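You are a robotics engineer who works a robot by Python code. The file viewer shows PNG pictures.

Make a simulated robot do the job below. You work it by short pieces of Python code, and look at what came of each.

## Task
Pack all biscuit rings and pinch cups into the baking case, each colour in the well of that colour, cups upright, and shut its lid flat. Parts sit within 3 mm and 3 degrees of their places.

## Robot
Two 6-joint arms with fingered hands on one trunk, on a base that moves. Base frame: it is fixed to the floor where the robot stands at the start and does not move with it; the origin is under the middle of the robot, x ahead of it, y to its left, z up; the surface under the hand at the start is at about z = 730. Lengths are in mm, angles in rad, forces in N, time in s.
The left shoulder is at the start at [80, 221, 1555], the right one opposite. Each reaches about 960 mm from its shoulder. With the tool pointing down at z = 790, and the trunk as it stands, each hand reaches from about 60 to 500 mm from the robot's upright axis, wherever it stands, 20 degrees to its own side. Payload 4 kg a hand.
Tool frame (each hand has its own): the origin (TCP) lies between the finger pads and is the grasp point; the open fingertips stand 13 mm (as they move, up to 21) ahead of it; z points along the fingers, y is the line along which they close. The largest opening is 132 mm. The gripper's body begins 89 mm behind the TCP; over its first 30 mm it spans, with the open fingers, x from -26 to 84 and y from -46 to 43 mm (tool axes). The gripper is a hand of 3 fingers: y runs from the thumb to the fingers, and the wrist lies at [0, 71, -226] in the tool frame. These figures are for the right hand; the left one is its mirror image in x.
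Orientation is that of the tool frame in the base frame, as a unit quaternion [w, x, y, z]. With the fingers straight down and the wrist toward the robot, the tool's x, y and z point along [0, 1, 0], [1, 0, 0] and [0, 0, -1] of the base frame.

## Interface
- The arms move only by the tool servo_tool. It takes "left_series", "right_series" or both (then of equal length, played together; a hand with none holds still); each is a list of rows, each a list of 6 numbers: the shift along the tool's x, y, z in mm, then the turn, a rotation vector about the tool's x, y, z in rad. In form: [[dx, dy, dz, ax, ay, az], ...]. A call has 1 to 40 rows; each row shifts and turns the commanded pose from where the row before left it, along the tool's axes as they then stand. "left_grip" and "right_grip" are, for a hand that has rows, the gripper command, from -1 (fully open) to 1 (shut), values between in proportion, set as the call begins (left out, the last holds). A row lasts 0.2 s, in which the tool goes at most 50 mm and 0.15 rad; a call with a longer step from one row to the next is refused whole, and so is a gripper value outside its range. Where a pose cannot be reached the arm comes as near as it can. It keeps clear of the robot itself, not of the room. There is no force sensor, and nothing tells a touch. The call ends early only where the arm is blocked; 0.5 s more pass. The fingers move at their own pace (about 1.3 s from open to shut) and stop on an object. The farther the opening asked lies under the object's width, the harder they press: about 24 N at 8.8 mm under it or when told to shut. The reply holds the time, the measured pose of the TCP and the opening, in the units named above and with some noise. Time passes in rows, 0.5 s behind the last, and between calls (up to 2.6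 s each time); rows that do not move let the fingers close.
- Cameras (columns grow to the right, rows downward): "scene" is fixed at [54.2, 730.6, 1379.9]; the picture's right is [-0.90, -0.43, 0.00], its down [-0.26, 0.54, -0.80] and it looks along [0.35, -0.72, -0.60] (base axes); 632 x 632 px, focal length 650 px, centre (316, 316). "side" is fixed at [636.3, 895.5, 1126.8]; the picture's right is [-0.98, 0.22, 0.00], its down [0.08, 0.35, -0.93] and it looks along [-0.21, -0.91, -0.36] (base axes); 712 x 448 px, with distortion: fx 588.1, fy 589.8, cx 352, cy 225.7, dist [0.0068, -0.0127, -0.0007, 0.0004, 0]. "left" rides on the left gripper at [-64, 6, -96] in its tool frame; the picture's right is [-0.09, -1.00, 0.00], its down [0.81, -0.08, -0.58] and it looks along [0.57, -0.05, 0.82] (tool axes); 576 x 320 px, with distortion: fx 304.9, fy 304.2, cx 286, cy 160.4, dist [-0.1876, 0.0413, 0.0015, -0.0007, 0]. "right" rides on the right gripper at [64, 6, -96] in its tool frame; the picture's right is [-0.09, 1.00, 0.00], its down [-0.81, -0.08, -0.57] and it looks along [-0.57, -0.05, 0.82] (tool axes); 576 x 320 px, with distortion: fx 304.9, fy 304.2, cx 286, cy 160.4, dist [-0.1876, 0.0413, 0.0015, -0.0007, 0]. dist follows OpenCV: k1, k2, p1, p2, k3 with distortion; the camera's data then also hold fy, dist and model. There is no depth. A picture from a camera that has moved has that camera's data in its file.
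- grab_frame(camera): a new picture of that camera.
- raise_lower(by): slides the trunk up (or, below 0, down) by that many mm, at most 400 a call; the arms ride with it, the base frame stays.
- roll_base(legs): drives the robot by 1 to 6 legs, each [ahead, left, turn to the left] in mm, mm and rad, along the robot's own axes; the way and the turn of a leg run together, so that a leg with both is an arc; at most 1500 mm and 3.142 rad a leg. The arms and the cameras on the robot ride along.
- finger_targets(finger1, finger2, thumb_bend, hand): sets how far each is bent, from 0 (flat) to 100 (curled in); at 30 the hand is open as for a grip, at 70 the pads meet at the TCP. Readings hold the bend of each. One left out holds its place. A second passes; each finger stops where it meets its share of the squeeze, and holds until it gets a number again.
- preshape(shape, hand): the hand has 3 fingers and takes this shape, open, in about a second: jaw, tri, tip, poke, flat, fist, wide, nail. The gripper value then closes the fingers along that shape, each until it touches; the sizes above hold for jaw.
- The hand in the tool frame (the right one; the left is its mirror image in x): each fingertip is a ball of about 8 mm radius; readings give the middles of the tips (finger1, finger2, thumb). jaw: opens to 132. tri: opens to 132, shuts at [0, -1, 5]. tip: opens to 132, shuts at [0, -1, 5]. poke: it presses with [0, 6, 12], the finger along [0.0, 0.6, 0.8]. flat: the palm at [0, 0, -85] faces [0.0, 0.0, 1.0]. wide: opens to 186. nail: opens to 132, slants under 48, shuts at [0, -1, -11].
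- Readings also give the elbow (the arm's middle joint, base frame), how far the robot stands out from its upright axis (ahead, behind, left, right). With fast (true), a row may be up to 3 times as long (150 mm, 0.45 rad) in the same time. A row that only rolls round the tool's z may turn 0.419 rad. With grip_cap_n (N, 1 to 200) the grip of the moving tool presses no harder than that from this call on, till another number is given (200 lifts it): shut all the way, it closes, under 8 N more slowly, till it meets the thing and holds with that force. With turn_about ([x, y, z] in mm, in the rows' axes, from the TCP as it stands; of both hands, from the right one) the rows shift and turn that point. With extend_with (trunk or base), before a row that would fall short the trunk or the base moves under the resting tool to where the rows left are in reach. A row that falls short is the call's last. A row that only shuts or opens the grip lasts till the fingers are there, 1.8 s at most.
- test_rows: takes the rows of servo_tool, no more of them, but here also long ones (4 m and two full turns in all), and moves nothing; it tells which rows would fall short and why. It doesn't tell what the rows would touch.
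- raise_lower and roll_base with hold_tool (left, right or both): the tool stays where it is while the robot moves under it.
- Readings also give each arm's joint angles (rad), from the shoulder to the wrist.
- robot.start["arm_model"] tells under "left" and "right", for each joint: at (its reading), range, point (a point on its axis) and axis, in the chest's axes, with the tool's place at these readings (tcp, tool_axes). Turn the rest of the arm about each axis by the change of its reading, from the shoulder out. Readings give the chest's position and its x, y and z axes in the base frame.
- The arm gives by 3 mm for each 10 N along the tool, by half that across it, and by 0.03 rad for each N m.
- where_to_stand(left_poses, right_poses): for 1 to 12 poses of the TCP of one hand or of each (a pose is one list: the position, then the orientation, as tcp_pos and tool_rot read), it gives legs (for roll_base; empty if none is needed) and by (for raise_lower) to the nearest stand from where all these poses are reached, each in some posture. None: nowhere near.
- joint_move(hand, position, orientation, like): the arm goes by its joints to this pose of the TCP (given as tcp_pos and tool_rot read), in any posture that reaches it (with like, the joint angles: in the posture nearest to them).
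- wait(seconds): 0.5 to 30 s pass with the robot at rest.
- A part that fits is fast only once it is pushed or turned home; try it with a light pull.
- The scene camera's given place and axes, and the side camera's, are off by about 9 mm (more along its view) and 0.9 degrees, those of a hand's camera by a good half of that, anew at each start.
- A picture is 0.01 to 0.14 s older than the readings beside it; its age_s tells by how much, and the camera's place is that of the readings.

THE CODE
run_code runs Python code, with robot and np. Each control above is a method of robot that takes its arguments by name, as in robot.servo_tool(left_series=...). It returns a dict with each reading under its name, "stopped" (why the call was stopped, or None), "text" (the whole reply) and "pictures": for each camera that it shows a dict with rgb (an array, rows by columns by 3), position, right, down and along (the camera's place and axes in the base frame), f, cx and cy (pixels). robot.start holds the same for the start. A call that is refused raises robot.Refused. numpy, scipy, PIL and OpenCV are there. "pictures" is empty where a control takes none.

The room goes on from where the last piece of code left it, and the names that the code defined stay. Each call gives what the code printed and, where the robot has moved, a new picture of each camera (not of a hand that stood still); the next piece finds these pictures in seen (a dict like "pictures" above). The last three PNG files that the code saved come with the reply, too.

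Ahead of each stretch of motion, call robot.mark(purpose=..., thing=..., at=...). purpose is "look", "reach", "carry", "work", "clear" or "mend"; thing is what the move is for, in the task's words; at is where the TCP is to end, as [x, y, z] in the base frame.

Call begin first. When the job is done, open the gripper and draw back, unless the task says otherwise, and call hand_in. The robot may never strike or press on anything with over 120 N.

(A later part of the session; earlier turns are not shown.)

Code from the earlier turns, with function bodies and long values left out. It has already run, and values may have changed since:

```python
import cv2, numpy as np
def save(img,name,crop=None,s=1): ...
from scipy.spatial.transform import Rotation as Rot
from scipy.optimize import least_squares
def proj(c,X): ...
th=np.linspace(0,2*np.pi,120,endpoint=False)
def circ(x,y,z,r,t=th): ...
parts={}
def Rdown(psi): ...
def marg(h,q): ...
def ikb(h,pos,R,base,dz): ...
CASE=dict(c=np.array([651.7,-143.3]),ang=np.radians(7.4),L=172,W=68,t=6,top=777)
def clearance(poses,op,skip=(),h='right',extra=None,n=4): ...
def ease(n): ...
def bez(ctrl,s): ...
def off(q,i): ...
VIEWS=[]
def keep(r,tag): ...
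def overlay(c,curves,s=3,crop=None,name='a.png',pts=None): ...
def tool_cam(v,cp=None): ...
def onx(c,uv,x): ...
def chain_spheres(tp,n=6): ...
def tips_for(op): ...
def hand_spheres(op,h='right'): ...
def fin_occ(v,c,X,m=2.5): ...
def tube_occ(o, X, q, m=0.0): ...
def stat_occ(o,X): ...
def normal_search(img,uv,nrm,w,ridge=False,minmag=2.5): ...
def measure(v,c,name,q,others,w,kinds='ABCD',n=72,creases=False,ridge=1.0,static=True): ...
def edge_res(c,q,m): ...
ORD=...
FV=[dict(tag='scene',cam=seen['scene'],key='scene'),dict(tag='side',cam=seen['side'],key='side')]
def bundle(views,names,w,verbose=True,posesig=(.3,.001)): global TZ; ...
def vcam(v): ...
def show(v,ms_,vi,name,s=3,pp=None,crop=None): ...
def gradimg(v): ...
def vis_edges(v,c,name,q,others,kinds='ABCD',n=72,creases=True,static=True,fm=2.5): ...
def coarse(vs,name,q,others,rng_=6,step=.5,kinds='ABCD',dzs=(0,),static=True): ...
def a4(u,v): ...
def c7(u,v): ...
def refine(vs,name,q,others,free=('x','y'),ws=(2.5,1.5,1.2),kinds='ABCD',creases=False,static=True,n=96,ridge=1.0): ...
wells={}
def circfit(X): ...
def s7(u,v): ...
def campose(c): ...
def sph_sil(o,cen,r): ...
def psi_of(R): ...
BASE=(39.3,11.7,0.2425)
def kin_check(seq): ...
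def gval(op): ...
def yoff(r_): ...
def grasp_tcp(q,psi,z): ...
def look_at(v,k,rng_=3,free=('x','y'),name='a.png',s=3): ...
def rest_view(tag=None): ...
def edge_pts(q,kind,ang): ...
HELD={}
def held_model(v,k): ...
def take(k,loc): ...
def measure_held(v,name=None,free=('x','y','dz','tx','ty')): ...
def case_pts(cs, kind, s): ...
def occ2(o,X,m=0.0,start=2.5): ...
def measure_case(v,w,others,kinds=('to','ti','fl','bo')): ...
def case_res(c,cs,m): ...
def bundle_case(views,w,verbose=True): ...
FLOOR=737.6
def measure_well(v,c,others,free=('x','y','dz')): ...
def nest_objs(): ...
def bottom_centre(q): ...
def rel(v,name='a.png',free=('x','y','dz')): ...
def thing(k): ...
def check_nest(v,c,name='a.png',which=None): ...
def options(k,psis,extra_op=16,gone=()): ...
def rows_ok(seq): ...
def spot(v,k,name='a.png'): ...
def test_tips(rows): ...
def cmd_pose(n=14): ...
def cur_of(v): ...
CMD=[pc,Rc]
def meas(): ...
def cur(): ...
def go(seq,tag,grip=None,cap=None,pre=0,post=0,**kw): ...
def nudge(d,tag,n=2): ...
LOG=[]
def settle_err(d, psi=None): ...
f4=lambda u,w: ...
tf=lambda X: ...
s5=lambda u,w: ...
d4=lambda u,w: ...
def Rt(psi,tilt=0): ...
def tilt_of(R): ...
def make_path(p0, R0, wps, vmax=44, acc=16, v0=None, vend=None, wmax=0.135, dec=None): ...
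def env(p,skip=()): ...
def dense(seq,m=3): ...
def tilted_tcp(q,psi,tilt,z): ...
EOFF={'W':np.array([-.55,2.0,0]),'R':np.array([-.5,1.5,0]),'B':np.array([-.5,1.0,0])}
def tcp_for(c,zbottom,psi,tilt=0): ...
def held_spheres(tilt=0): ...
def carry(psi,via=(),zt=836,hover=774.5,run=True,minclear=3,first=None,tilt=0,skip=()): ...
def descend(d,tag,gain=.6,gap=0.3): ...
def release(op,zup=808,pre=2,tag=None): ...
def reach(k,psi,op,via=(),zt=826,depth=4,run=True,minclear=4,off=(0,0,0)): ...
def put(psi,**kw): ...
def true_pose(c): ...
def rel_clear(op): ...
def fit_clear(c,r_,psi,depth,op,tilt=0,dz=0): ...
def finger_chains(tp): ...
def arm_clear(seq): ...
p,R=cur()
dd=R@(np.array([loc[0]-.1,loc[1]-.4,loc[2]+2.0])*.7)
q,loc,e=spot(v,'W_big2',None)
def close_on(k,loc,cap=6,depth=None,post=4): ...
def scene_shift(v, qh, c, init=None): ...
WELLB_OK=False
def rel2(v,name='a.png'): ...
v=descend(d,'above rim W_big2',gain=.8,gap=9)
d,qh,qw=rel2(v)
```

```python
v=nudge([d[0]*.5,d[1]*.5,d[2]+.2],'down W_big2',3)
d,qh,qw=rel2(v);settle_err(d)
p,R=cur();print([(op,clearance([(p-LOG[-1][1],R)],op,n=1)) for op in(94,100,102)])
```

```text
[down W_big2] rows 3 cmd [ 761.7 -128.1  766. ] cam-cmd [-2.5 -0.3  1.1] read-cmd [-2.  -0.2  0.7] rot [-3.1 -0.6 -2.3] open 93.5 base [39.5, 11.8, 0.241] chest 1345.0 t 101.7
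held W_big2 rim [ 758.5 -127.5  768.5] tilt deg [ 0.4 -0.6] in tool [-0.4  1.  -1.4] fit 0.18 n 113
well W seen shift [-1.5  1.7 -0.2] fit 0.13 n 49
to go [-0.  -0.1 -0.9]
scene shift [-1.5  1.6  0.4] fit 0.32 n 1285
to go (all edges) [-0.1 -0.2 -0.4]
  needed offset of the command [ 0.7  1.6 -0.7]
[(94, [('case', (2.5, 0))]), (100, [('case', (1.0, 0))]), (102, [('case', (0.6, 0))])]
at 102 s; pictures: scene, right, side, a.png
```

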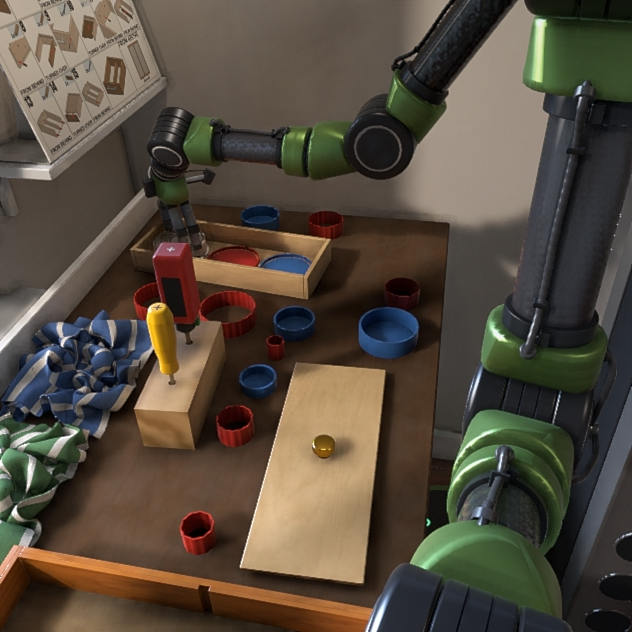

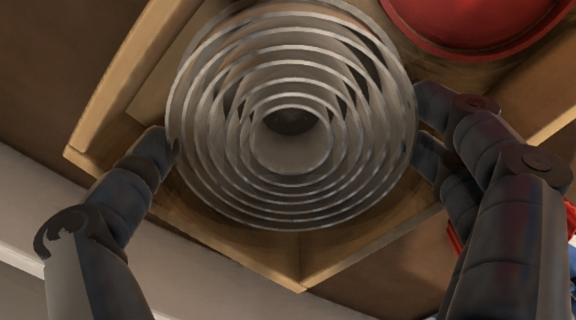

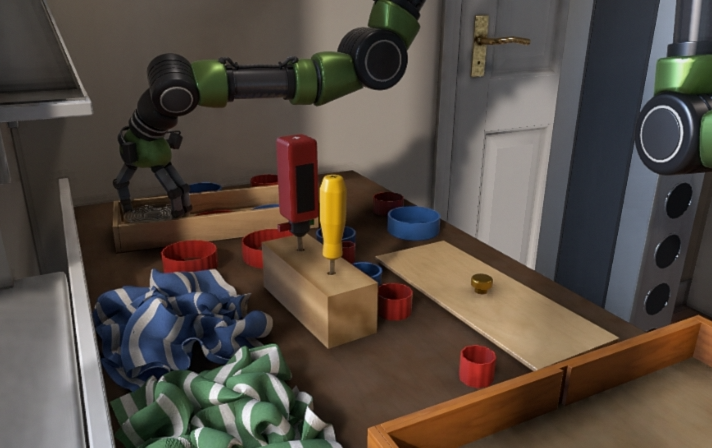

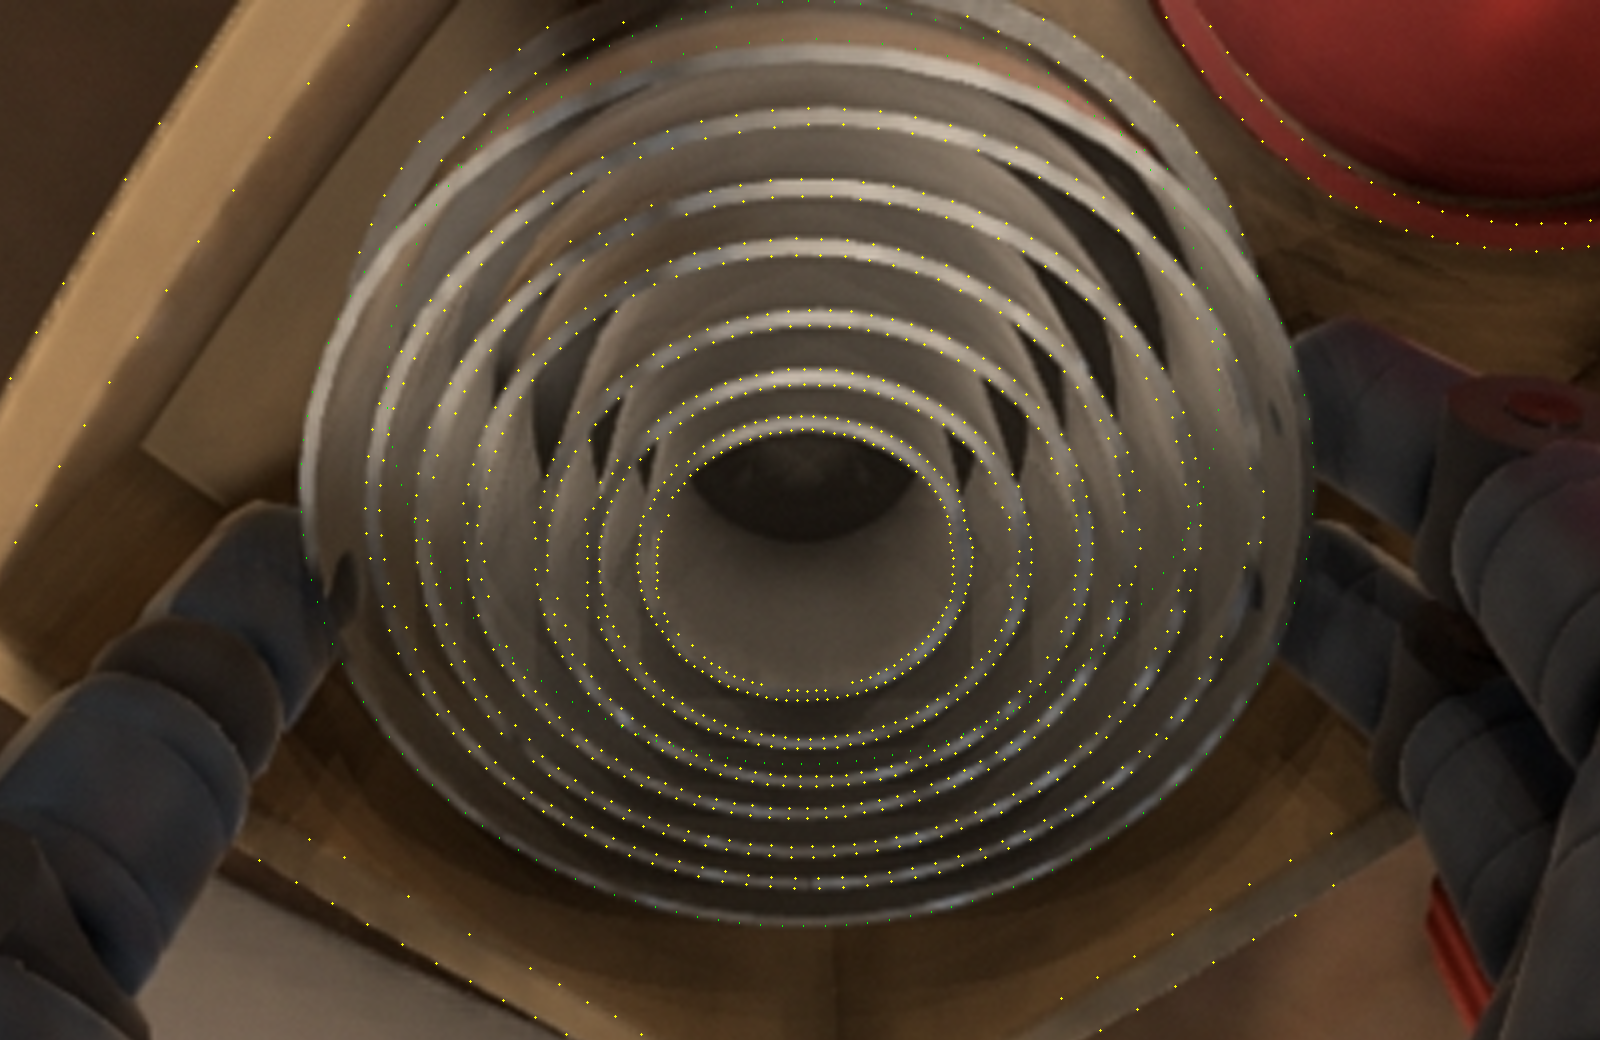

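```python
v=release(101.5,zup=812)
sh,_=scene_shift(v,None,'W',[-1,1.5,0])
check_nest(v,'W',name='a.png')
for r_ in(35,40.4,45.8): print('R',r_,[(psi,tuple(map(float,fit_clear('R',r_,psi,3,2*r_+6)))) for psi in(142,148,154,160)])
for psi in(135,139,143):
    print('B',psi,[((ti,dp_),tuple(map(float,fit_clear('B',46.5,psi,dp_,88,ti)))[:2]) for ti,dp_ in((0,3),(0,0),(-4,4),(-7,6.5))])
for psi in(44,48,52): print('B',psi,fit_clear('B',46.5,psi,3,98),[dz for dz in range(-200,33,10) if (lambda s:s is not None and marg('right',s[0]).min()>.03)(ikb('right',[543,-156,815],Rdown(psi),BASE,dz))])
```

```text
[left W_big2] rows 6 cmd [ 761.7 -128.1  812. ] cam-cmd [-0.2 -0.3 -0.8] read-cmd [-0.7 -1.   0.1] rot [-4.2 -1.  -3.1] open 102.0 base [39.5, 11.8, 0.243] chest 1345.0 t 104.0
scene shift [-1.3  1.4  0.7] fit 0.51 n 1072
well W seen shift [ 0.4  2.2 -0.5] fit 0.1 n 18
  W_tiny off centre [-0.4 -0.6] fit 0.2 | z free: off [-0.5 -0.8  0.5] 0.2
  W_farsmall off centre [0.  0.4] fit 0.23 | z free: off [-0.1  0.2  0.7] 0.21
  W_left off centre [-0.2  0.7] fit 0.27 | z free: off [-0.4  0.5  0.5] 0.22
  W_farright off centre [ 0.1 -0.6] fit 0.47 | z free: off [-0.1 -1.   1.1] 0.23
  W_farleft off centre [-0.1  0.2] fit 0.27 | z free: off [-0.2 -0.   0.5] 0.22
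  W_big off centre [-0.4  0.4] fit 0.39 | z free: off [-0.7  0.2  0.8] 0.18
  W_big2 off centre [0.  0.2] fit 0.31 | z free: off [-0.4 -0.1  0.7] 0.13
R 35 [(142, (3.9, 13.6, 15.4)), (148, (7.2, 17.6, 11.3)), (154, (11.1, 22.1, 7.7)), (160, (15.3, 26.8, 5.0))]
R 40.4 [(142, (1.2, 10.7, 14.0)), (148, (4.8, 15.1, 9.2)), (154, (8.9, 19.8, 5.1)), (160, (13.6, 24.9, 1.9))]
R 45.8 [(142, (-0.8, 8.5, 12.9)), (148, (3.0, 13.1, 7.6)), (154, (7.4, 18.1, 3.1)), (160, (12.2, 23.5, -0.5))]
B 135 [((0, 3), (-2.6, 6.0)), ((0, 0), (-0.9, 6.5)), ((-4, 4), (-0.1, 4.1)), ((-7, 6.5), (0.4, 1.1))]
B 139 [((0, 3), (-2.0, 8.5)), ((0, 0), (-0.4, 9.0)), ((-4, 4), (0.1, 6.8)), ((-7, 6.5), (0.5, 3.8))]
B 143 [((0, 3), (-4.1, 11.2)), ((0, 0), (-2.6, 11.8)), ((-4, 4), (-2.1, 9.6)), ((-7, 6.5), (-1.6, 6.7))]
B 44 (np.float64(4.3), np.float64(-2.1), np.float64(6.5)) [-50, -40, -30, -20, -10, 0, 10, 20, 30]
B 48 (np.float64(1.5), np.float64(0.5), np.float64(9.8)) [-60, -50, -40, -30, -20, -10, 0, 10, 20, 30]
B 52 (np.float64(-0.9), np.float64(3.4), np.float64(13.4)) [-70, -60, -50, -40, -30, -20, -10, 0, 10, 20, 30]
at 104 s; pictures: scene, right, side, a.png
```

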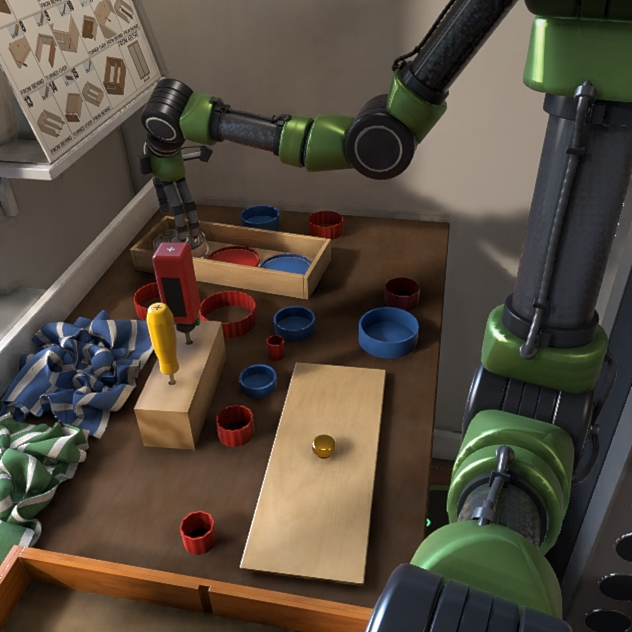

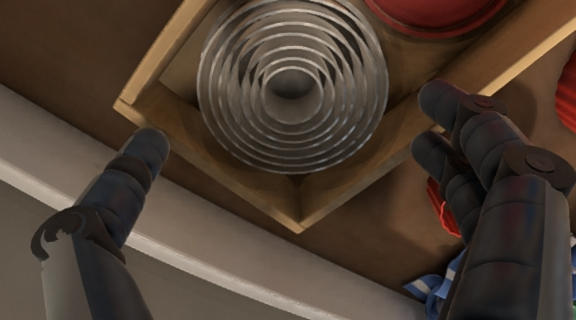

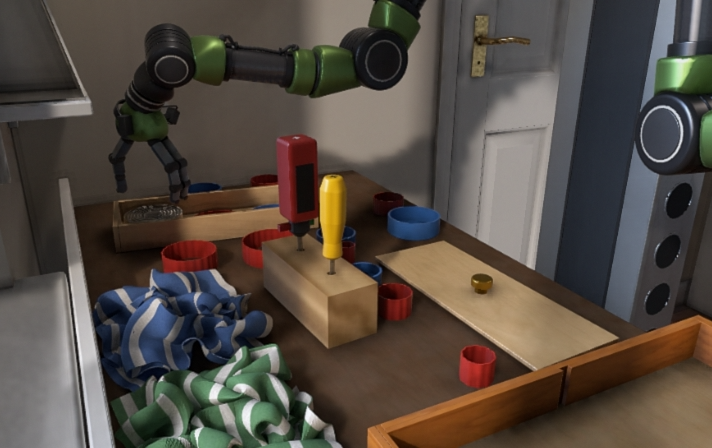

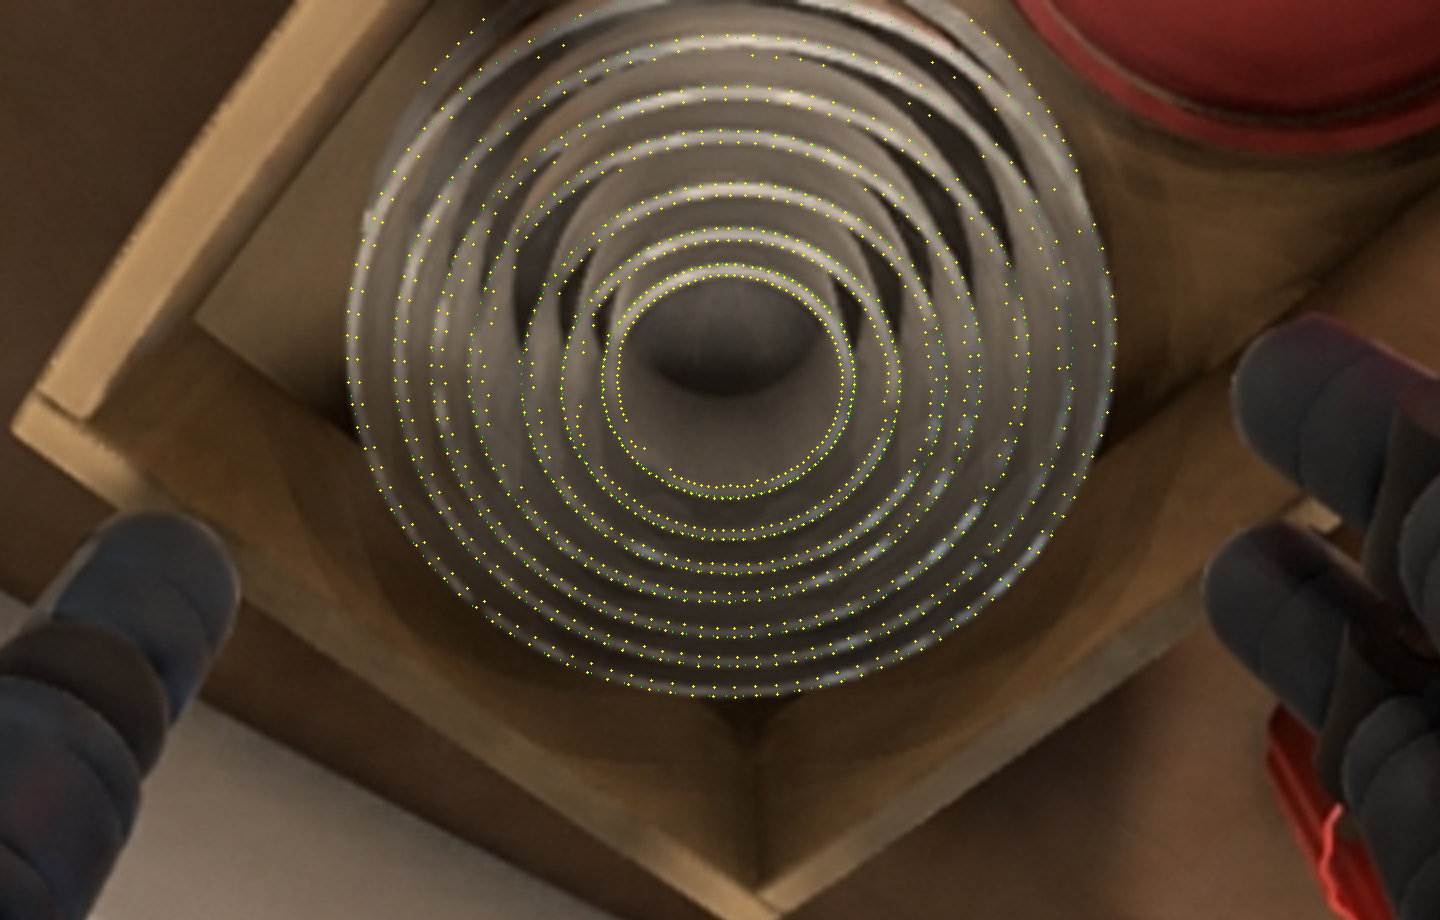

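```python
sh,_=scene_shift(v,None,'W',[.3,2.1,0])
def fixed_diff():
    a0=FV[0]['cam']['rgb'].astype(float);a1=seen['scene']['rgb'].astype(float)
    fv=dict(tag='scene now',cam=seen['scene'],key='scene');o=[]
    for view in(FV[0],fv):
        ms=measure_case(view,1.5,[],kinds=('to','bo'));cam=vcam(view)
        s=least_squares(lambda x:np.concatenate([case_res(cam,dict(CASE,c=CASE['c']+x[:2],ang=CASE['ang']+x[2]),m) for m in ms]),np.zeros(3),loss='cauchy',f_scale=.4,x_scale=[1,1,.01]).x;o.append(s)
    print('case moved by',((o[1]-o[0])*[1,1,57.3]).round(2))
fixed_diff()
parts['R_tiny'].update(r=13.0,x=452,y=57.6)
for k in ORD['R']: parts[k].update(z=759.9,t=1.5)
options('R_tiny',(150,165,180,195),extra_op=18)
options('R_small',(170,185,200,215))
options('R_med',(160,180,195,210))
options('R_dark',(120,135,150))
options('R_far',(100,120,135))
options('R_left',(120,135,150,170,185))
options('R_big',(135,150,170,185))
```

```text
scene shift [0.1 2.  0.2] fit 0.27 n 1435
case moved by [-0.09 -0.22 -0.08]
R_tiny 150 joint margin 0.27, max joint step 0.06, min elbow bend 1.79 [('lid', (9.6, 0)), ('table', (10.7, 0)), ('B_small', (14.1, 0)), ('B_med', (17.8, 0))]
R_tiny 165 joint margin 0.42, max joint step 0.06, min elbow bend 1.84 [('lid', (10.2, 0)), ('table', (10.7, 0)), ('B_small', (21.3, 0)), ('B_med', (26.2, 0))]
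R_tiny 180 joint margin 0.51, max joint step 0.07, min elbow bend 1.87 [('lid', (7.3, 0)), ('table', (10.7, 0)), ('B_med', (25.8, 0)), ('block', (27.7, 0))]
R_tiny 195 joint margin 0.38, max joint step 0.07, min elbow bend 1.90 [('lid', (9.7, 0)), ('table', (10.7, 0)), ('block', (16.8, 0)), ('B_med', (17.7, 0))]
R_small 170 joint margin 0.43, max joint step 0.11, min elbow bend 0.67 [('table', (10.7, 0)), ('lid', (13.2, 0)), ('tray', (31.5, 0)), ('block', (95.7, 0))]
R_small 185 joint margin 0.56, max joint step 0.09, min elbow bend 0.83 [('table', (10.7, 0)), ('lid', (13.0, 0)), ('tray', (42.9, 0)), ('block', (92.5, 0))]
R_small 200 joint margin 0.69, max joint step 0.08, min elbow bend 0.94 [('table', (10.7, 0)), ('lid', (13.7, 0)), ('tray', (55.6, 0)), ('block', (81.9, 0))]
R_small 215 joint margin 0.59, max joint step 0.08, min elbow bend 1.03 [('table', (10.7, 0)), ('lid', (12.7, 0)), ('tray', (42.1, 0)), ('block', (76.5, 0))]
R_med 160 joint margin 0.26, max joint step 0.07, min elbow bend 1.40 [('block', (-8.9, 0)), ('table', (10.7, 0)), ('lid', (10.8, 0)), ('yellow', (14.4, 0))]
R_med 180 joint margin 0.46, max joint step 0.07, min elbow bend 1.49 [('block', (-15.1, 0)), ('yellow', (0.1, 0)), ('lid', (8.5, 0)), ('table', (10.7, 0))]
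R_med 195 joint margin 0.60, max joint step 0.06, min elbow bend 1.55 [('block', (-18.0, 0)), ('yellow', (0.3, 0)), ('lid', (9.9, 0)), ('table', (10.7, 0))]
R_med 210 joint margin 0.42, max joint step 0.07, min elbow bend 1.59 [('block', (-17.2, 0)), ('lid', (8.5, 0)), ('yellow', (10.3, 0)), ('table', (10.7, 0))]
R_dark 120 joint margin 0.15, max joint step 0.07, min elbow bend 2.21 [('B_big', (2.7, 0)), ('table', (10.7, 0)), ('case', (122.7, 0)), ('B_med', (134.4, 0))]
R_dark 135 joint margin 0.13, max joint step 0.07, min elbow bend 2.23 [('B_big', (9.0, 0)), ('table', (10.7, 0)), ('case', (109.4, 0)), ('lid', (139.8, 0))]
R_dark 150 joint margin 0.11, max joint step 0.08, min elbow bend 2.25 [('table', (10.7, 0)), ('B_big', (19.8, 0)), ('case', (98.7, 0)), ('lid', (148.5, 0))]
R_far 100 joint margin 0.40, max joint step 0.06, min elbow bend 1.75 [('table', (10.7, 0)), ('wall', (27.4, 0)), ('case', (34.0, 0)), ('B_far', (87.1, 0))]
R_far 120 joint margin 0.58, max joint step 0.06, min elbow bend 1.81 [('table', (10.7, 0)), ('wall', (29.8, 0)), ('case', (34.4, 0)), ('B_far', (84.4, 0))]
R_far 135 joint margin 0.35, max joint step 0.07, min elbow bend 1.84 [('table', (10.7, 0)), ('wall', (36.5, 0)), ('case', (39.4, 0)), ('B_far', (70.4, 0))]
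R_left 120 joint margin 0.33, max joint step 0.08, min elbow bend 0.98 [('cloth', (-9.8, 0)), ('table', (10.7, 0)), ('case', (31.6, 0)), ('R_big', (52.6, 0))]
R_left 135 joint margin 0.47, max joint step 0.08, min elbow bend 1.09 [('cloth', (-6.3, 0)), ('table', (10.7, 0)), ('R_big', (37.0, 0)), ('case', (39.7, 0))]
R_left 150 joint margin 0.60, max joint step 0.07, min elbow bend 1.18 [('cloth', (1.3, 0)), ('table', (10.7, 0)), ('R_big', (23.5, 0)), ('case', (51.0, 0))]
R_left 170 joint margin 0.52, max joint step 0.07, min elbow bend 1.26 [('table', (10.7, 0)), ('R_big', (12.7, 0)), ('cloth', (16.8, 0)), ('redtool', (65.8, 0))]
R_left 185 joint margin 0.22, max joint step 0.07, min elbow bend 1.30 [('table', (10.7, 0)), ('R_big', (12.8, 0)), ('cloth', (31.0, 0)), ('shelf', (66.2, 3))]
R_big 135 joint margin 0.30, max joint step 0.06, min elbow bend 1.58 [('table', (10.7, 0)), ('block', (20.4, 0)), ('redtool', (22.9, 0)), ('case', (36.4, 0))]
R_big 150 joint margin 0.45, max joint step 0.06, min elbow bend 1.63 [('table', (10.7, 0)), ('B_med', (26.0, 0)), ('block', (31.2, 0)), ('R_tiny', (36.9, 0))]
R_big 170 joint margin 0.56, max joint step 0.06, min elbow bend 1.69 [('table', (10.7, 0)), ('B_med', (10.9, 0)), ('R_left', (21.2, 0)), ('R_tiny', (36.7, 0))]
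R_big 185 joint margin 0.29, max joint step 0.07, min elbow bend 1.73 [('B_med', (8.4, 0)), ('table', (10.7, 0)), ('R_left', (15.6, 0)), ('R_tiny', (41.9, 0))]
at 104 s; pictures: none, as the robot has not moved
```

```python
v=reach('R_tiny',168,44,zt=822)
q,loc,e=spot(v,'R_tiny',name='a.png')
save(v['cam']['rgb'],'b.png',(220,60,370,200),7)
```

```text
14 joint margin 0.50, max joint step 0.13, min elbow bend 1.27 [('lid', (9.2, 39)), ('table', (10.7, 39)), ('case', (22.2, 7)), ('B_small', (22.8, 39))]
[at R_tiny] rows 13 cmd [453.3  57.6 755.9] cam-cmd [-0.9  0.5  1. ] read-cmd [0.1 0.5 0.4] rot [-3.6  2.1 -2.5] open 46.0 base [39.5, 11.8, 0.241] chest 1344.3 t 107.0
R_tiny seen shift [-1.1  0.4  0.8] fit 0.51 n 118 rim centre in tool [ 0.5  1.5 -3.9]
at 107 s; pictures: scene, right, side, a.png, b.png
```

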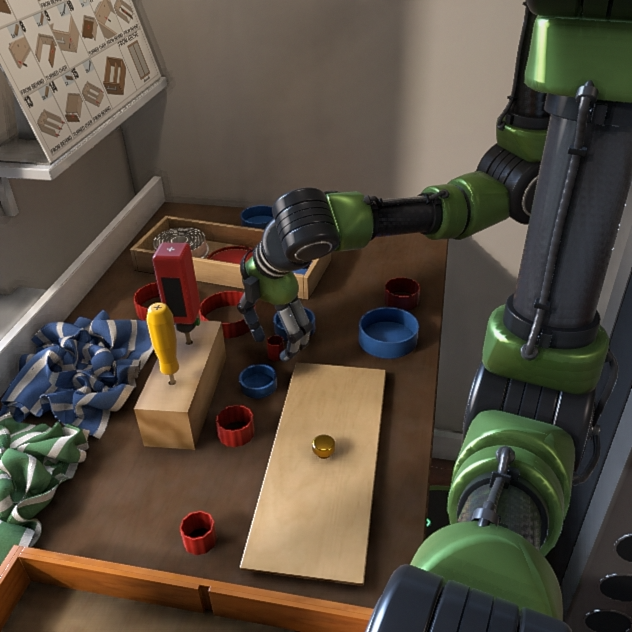

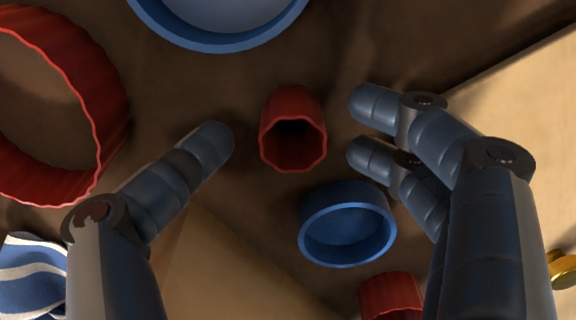

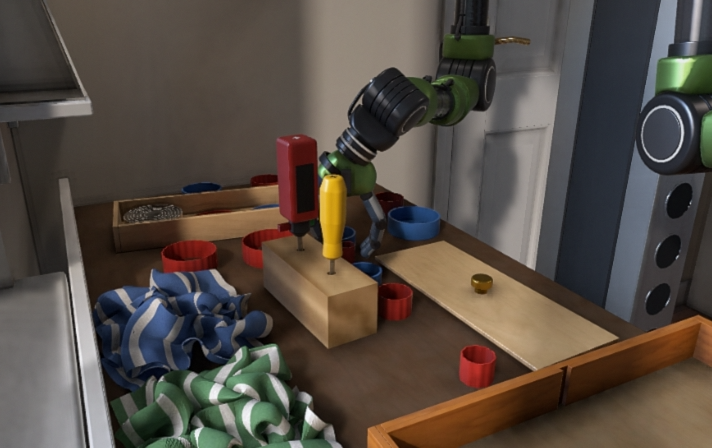

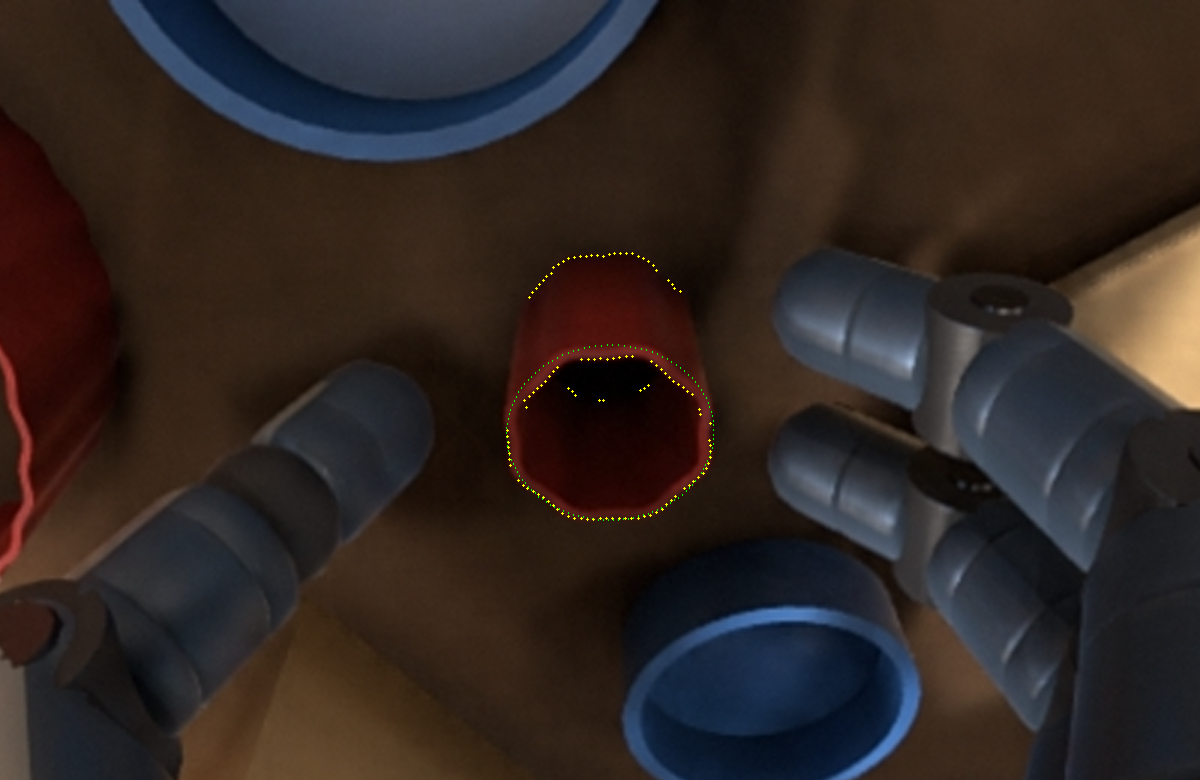

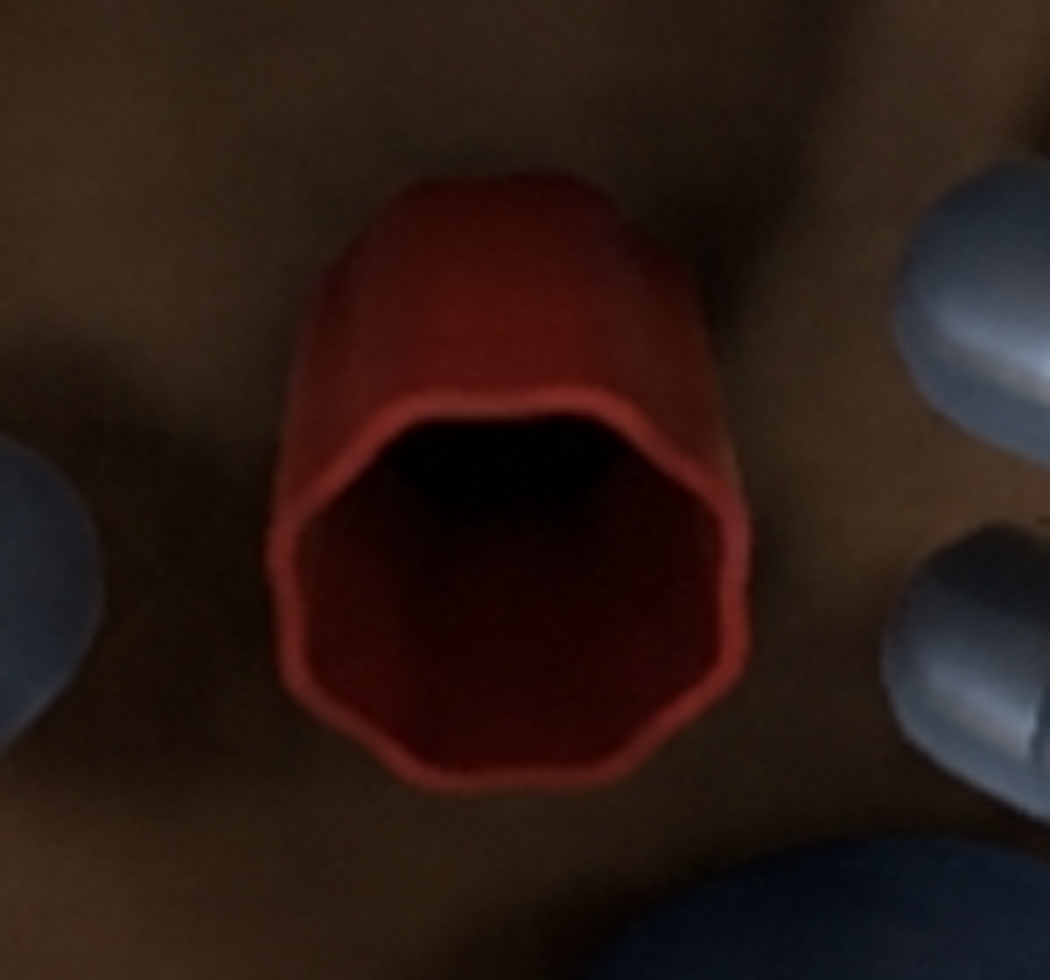

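```python
def edge_pts(q,kind,ang):
    r=q['r']-(q['t'] if kind in'BD' else q['t']/2 if kind=='M' else 0);z=q['z'] if kind in'ABM' else q.get('zb',730)
    if kind=='D': z=q.get('zi',z)
    if q.get('n'): r=r+q['A']*np.cos(q['n']*(ang-q['ph']))
    if q.get('tx',0) or q.get('ty',0):
        return circ(0,0,z-q['z'],r,ang)@Rot.from_rotvec([q.get('tx',0),q.get('ty',0),0]).as_matrix().T+[q['x'],q['y'],q['z']]
    return circ(q['x'],q['y'],z,r,ang)
def flutes(v,k,q):
    c=vcam(v);q0=dict(q,n=0);ms=measure(v,c,k,q0,parts,2.6,n=300);an=[];dr=[]
    for m in ms:
        e=edge_res(c,q0,m);e2=edge_res(c,dict(q0,r=q0['r']+.1),m);an+=list(m['ang']);dr+=list(np.clip(-e/(e2-e)*.1,-1.2,1.2))
    an=np.array(an);dr=np.array(dr);best=None
    for n in range(6,36):
        M=np.c_[np.cos(n*an),np.sin(n*an),np.ones(len(an)),np.cos(an),np.sin(an)];s=np.linalg.lstsq(M,dr,rcond=None)[0];e=np.std(dr-M@s)
        if best is None or e<best[0]: best=(e,n,s)
    e,n,s=best;q=dict(q,n=n,A=float(np.hypot(s[0],s[1])),ph=float(np.arctan2(s[1],s[0])/n))
    q,m_,e=refine([v],k,q,parts,free=('x','y','dz','r','t','A','ph'),ws=(1.8,1.2),n=240)
    p,R=campose(v['cam']);loc=R.T@(np.array([q['x'],q['y'],q['z']])-p)
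    print(' flutes',n,'A',round(q['A'],2),'r',round(q['r'],2),'t',round(q['t'],2),'fit',round(e,2),'z',round(q['z'],1),'loc',loc.round(1))
    parts[k].update({a_:q[a_] for a_ in('n','A','ph','r','t')});return q,loc
def take(k,loc):
    q=parts.pop(k);HELD.clear();HELD.update(k=k,q=q,loc=np.array(loc),h=q['z']-q['zb'],psi0=psi_of(CMD[1]))
def held_model(v,k):
    p,R=campose(v['cam']);c=p+R@HELD['loc'];h=HELD['h'];q=dict(HELD['q'],x=c[0],y=c[1],z=c[2],zb=c[2]-h,tx=0.,ty=0.)
    if 'zi' in q: q['zi']=q['zb']+q.get('bt',3.5)
    if q.get('n'): q['ph']+=np.radians(psi_of(R)-HELD['psi0'])
    return q
def measure_held(v,name=None,free=('x','y','dz','tx','ty')):
    k=HELD['k'];q0=held_model(v,k);ex=('ph',) if q0.get('n') else ();n=200 if ex else 96
    q,m_,e=refine([v],k,q0,{},free=('x','y','dz')+ex,ws=(2.5,1.8),static=False,n=n)
    q,m_,e=refine([v],k,q,{},free=free+ex,ws=(1.5,1.2),static=False,n=n)
    p,R=campose(v['cam']);loc=R.T@(np.array([q['x'],q['y'],q['z']])-p)
    print('held',k,'rim',np.round([q['x'],q['y'],q['z']],1),'tilt deg',np.degrees([q['tx'],q['ty']]).round(1),'in tool',loc.round(1),'fit',round(e,2),'n',sum(len(m['ang']) for m in m_))
    if ex: HELD['q']['ph']=q['ph'];HELD['psi0']=psi_of(R)
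    HELD['loc']=loc;return q,m_
q,loc=flutes(v,'R_tiny',q)
v=close_on('R_tiny',loc,post=3)
EOFF['R']=np.array([0.,1.2,-.5])
v=carry(150,zt=834,hover=762)
d,qh,qw=rel(v);settle_err(d)
```

```text
flutes 8 A 0.4 r 13.03 t 1.41 fit 0.09 z 760.6 loc [ 0.5  1.3 -3.7]
[grip R_tiny] rows 4 cmd [453.3  57.6 755.9] cam-cmd [-1.3  0.4  1.1] read-cmd [-0.4  0.4  0.5] rot [-3.4  2.  -2.3] open 19.8 base [39.5, 11.8, 0.241] chest 1344.3 t 108.9
held R_tiny rim [450.3  58.9 758.3] tilt deg [1. 1.] in tool [-0.5  1.9 -1.3] fit 0.3 n 162
 tips [[12.4, 18.3, 5.2], [-11.4, 19.1, 5.5], [0.5, -18.1, 4.1]]
14 joint margin 0.47, max joint step 0.12, min elbow bend 1.65 [('B_med', (27.4, 0)), ('case', (29.3, 15)), ('table', (31.5, 33)), ('B_small', (35.9, 0))]
[hover R_tiny] rows 13 cmd [ 653.6 -142.7  790.2] cam-cmd [ 1.4  0.5 -0.3] read-cmd [-0.3  2.6 -0.1] rot [ 1.9 -1.8  4.2] open 20.4 base [39.5, 11.8, 0.241] chest 1345.1 t 111.9
held R_tiny rim [ 654.  -140.3  790.9] tilt deg [0.6 1. ] in tool [-1.2  1.8 -1. ] fit 0.24 n 176
well R seen shift [-0.   0.8  0.7] fit 0.17 n 127
to go [ -1.3  -1.7 -22.5]
  needed offset of the command [-0.9  0.1  1. ]
at 112 s; pictures: scene, right, side, a.png
```

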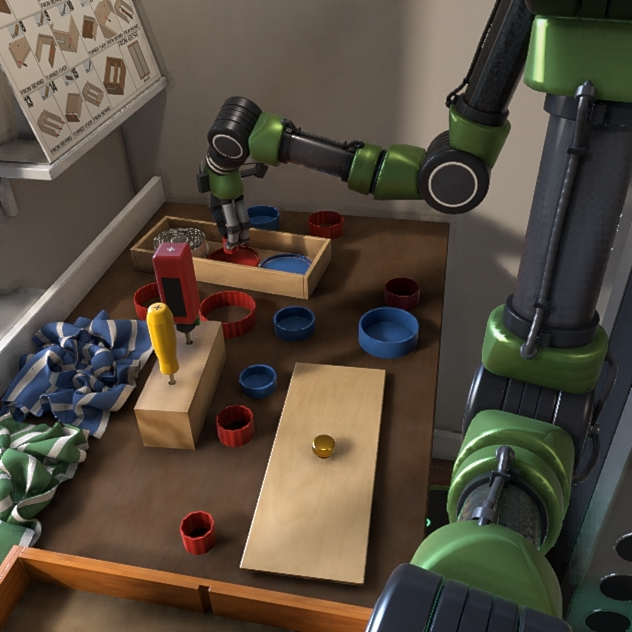

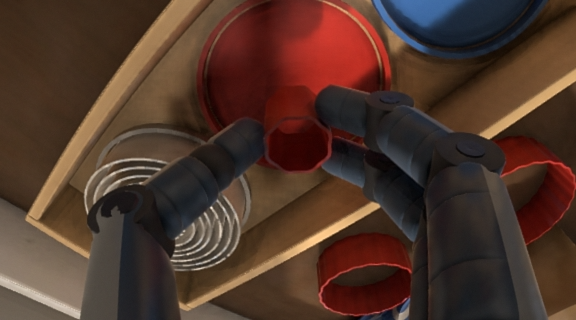

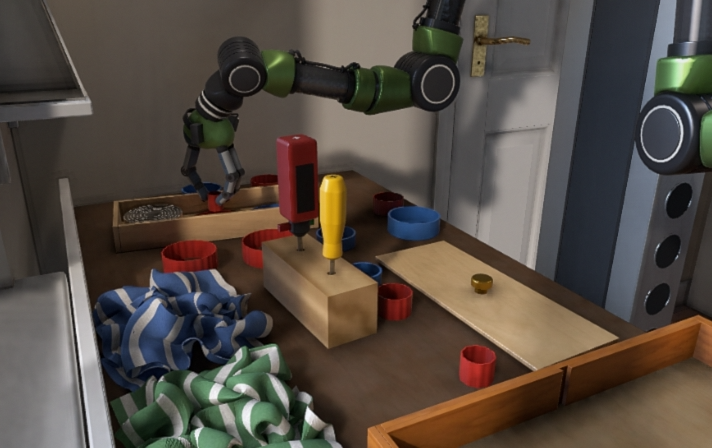

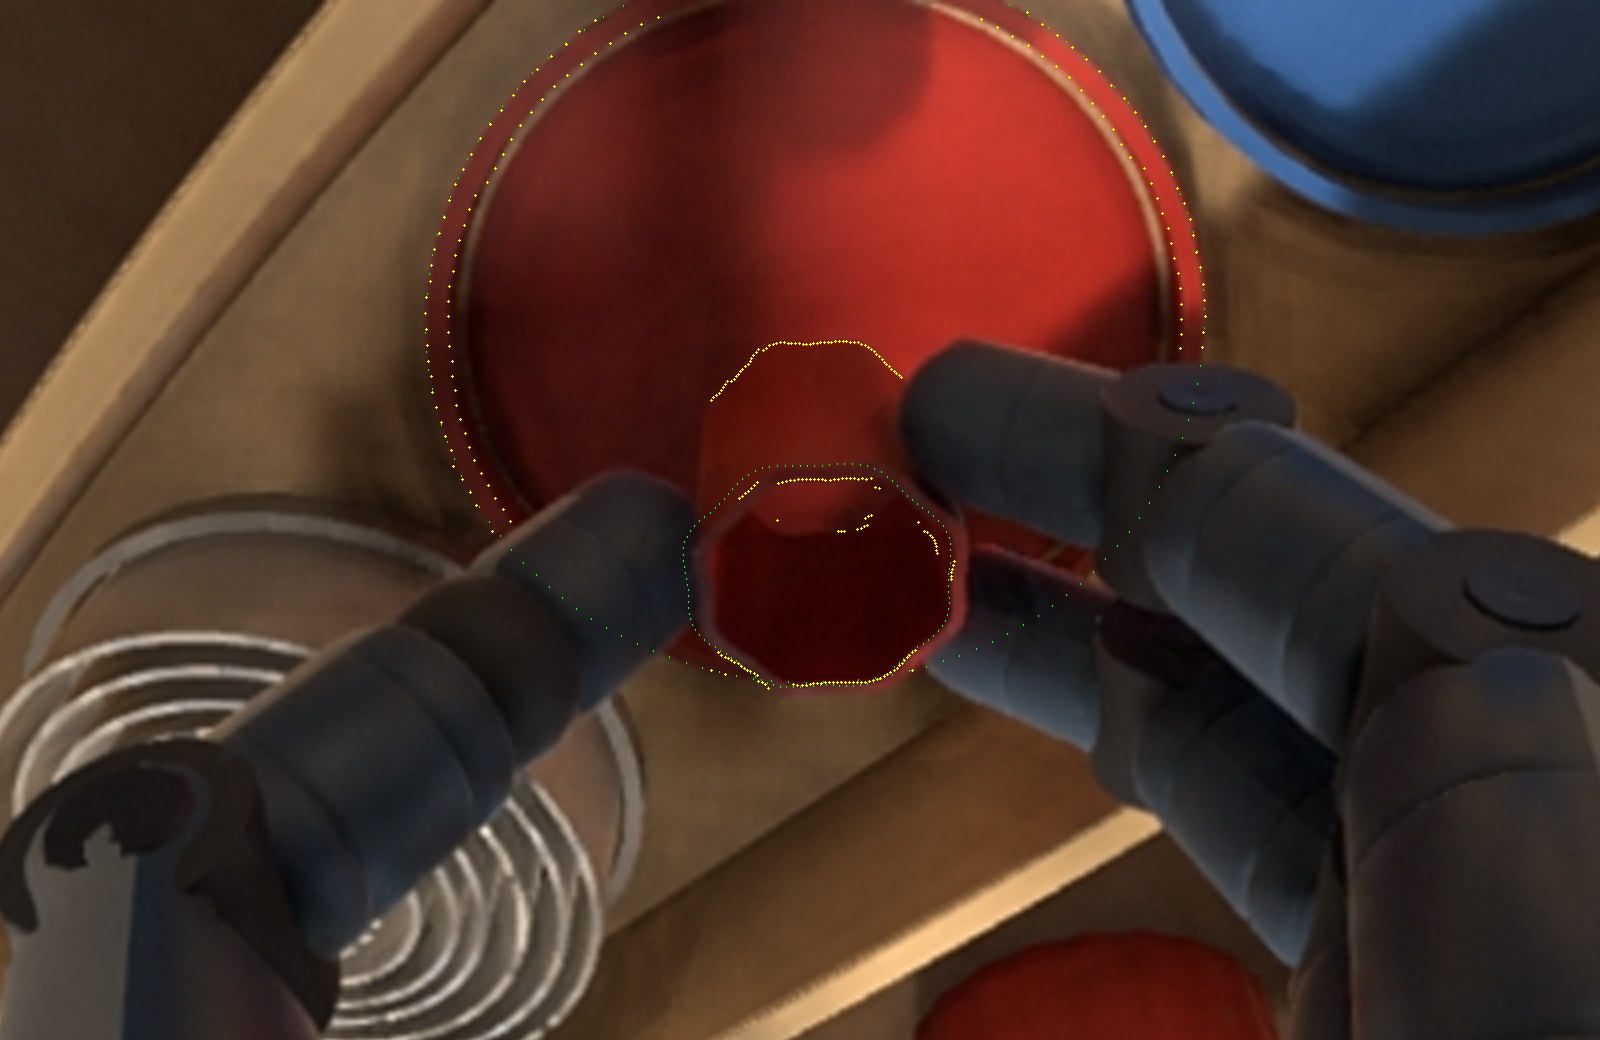

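```python
def edge_score(v,c,q,E):
    gx,gy=gradimg(v);sc=0
    for kind,ang in E:
        uv=proj(c,edge_pts(q,kind,ang));tg=proj(c,edge_pts(q,kind,ang+.01))-uv;tg/=np.linalg.norm(tg,axis=1)[:,None]
        U=uv[None].astype(np.float32);ax=cv2.remap(gx,U[...,0],U[...,1],cv2.INTER_LINEAR)[0];ay=cv2.remap(gy,U[...,0],U[...,1],cv2.INTER_LINEAR)[0]
        sc+=np.sqrt(np.linalg.norm(ax*tg[:,1,None]-ay*tg[:,0,None],axis=1)).sum()
    return sc
def measure_held(v,name=None,free=('x','y','dz','tx','ty'),others=None):
    k=HELD['k'];q0=held_model(v,k);ex=('ph',) if q0.get('n') else ();n=200 if ex else 120;c=vcam(v)
    others={kk:o for kk,o in nest_objs().items() if kk[0]==k[0]} if others is None else others
    E=vis_edges(v,c,k,q0,others,n=n,static=False,fm=1.0);p,R=campose(v['cam']);cands=[]
    starts=[coarse([v],k,q0,others,3,step=.4,dzs=(dz,),static=False) for dz in(-3,-1.5,0,1.5,3)]+[q0]
    for s0 in starts:
        q,m_,e=refine([v],k,s0,others,free=('x','y','dz')+ex,ws=(1.3,),static=False,n=n,creases=True)
        if q is None: continue
        q,m_,e=refine([v],k,q,others,free=free+ex,ws=(1.3,1.1,1.0),static=False,n=n,creases=True)
        if q is not None: cands.append((edge_score(v,c,q,E),q,m_,e))
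    sc,q,m_,e=max(cands,key=lambda t:t[0])
    loc=R.T@(np.array([q['x'],q['y'],q['z']])-p)
    print('held',k,'rim',np.round([q['x'],q['y'],q['z']],1),'tilt deg',np.degrees([q['tx'],q['ty']]).round(1),'in tool',loc.round(1),'fit',round(e,2),'n',sum(len(m['ang']) for m in m_))
    if ex: HELD['q']['ph']=q['ph'];HELD['psi0']=psi_of(R)
    HELD['loc']=loc;return q,m_
HELD['loc']=np.array([0,2.5,-3.5])
qg,mg=measure_held(VIEWS[-2]);overlay(vcam(VIEWS[-2]),[edge_pts(qg,'A',th)],s=6,crop=(210,50,390,200),name='b.png',pts=np.vstack([m['uv'] for m in mg]))
d,qh,qw=rel(v);settle_err(d)
```

```text
held R_tiny rim [448.8  58.5 760.9] tilt deg [-0.2 -1.2] in tool [ 0.3  3.3 -3.9] fit 0.09 n 314
held R_tiny rim [ 652.1 -140.8  793.9] tilt deg [-0.4 -1.8] in tool [ 0.2  3.3 -4. ] fit 0.1 n 363
well R seen shift [-0.   0.8  0.7] fit 0.18 n 127
to go [ -0.9  -0.7 -25.5]
  needed offset of the command [-2.4  0.6  1. ]
at 112 s; pictures: b.png, a.png
```

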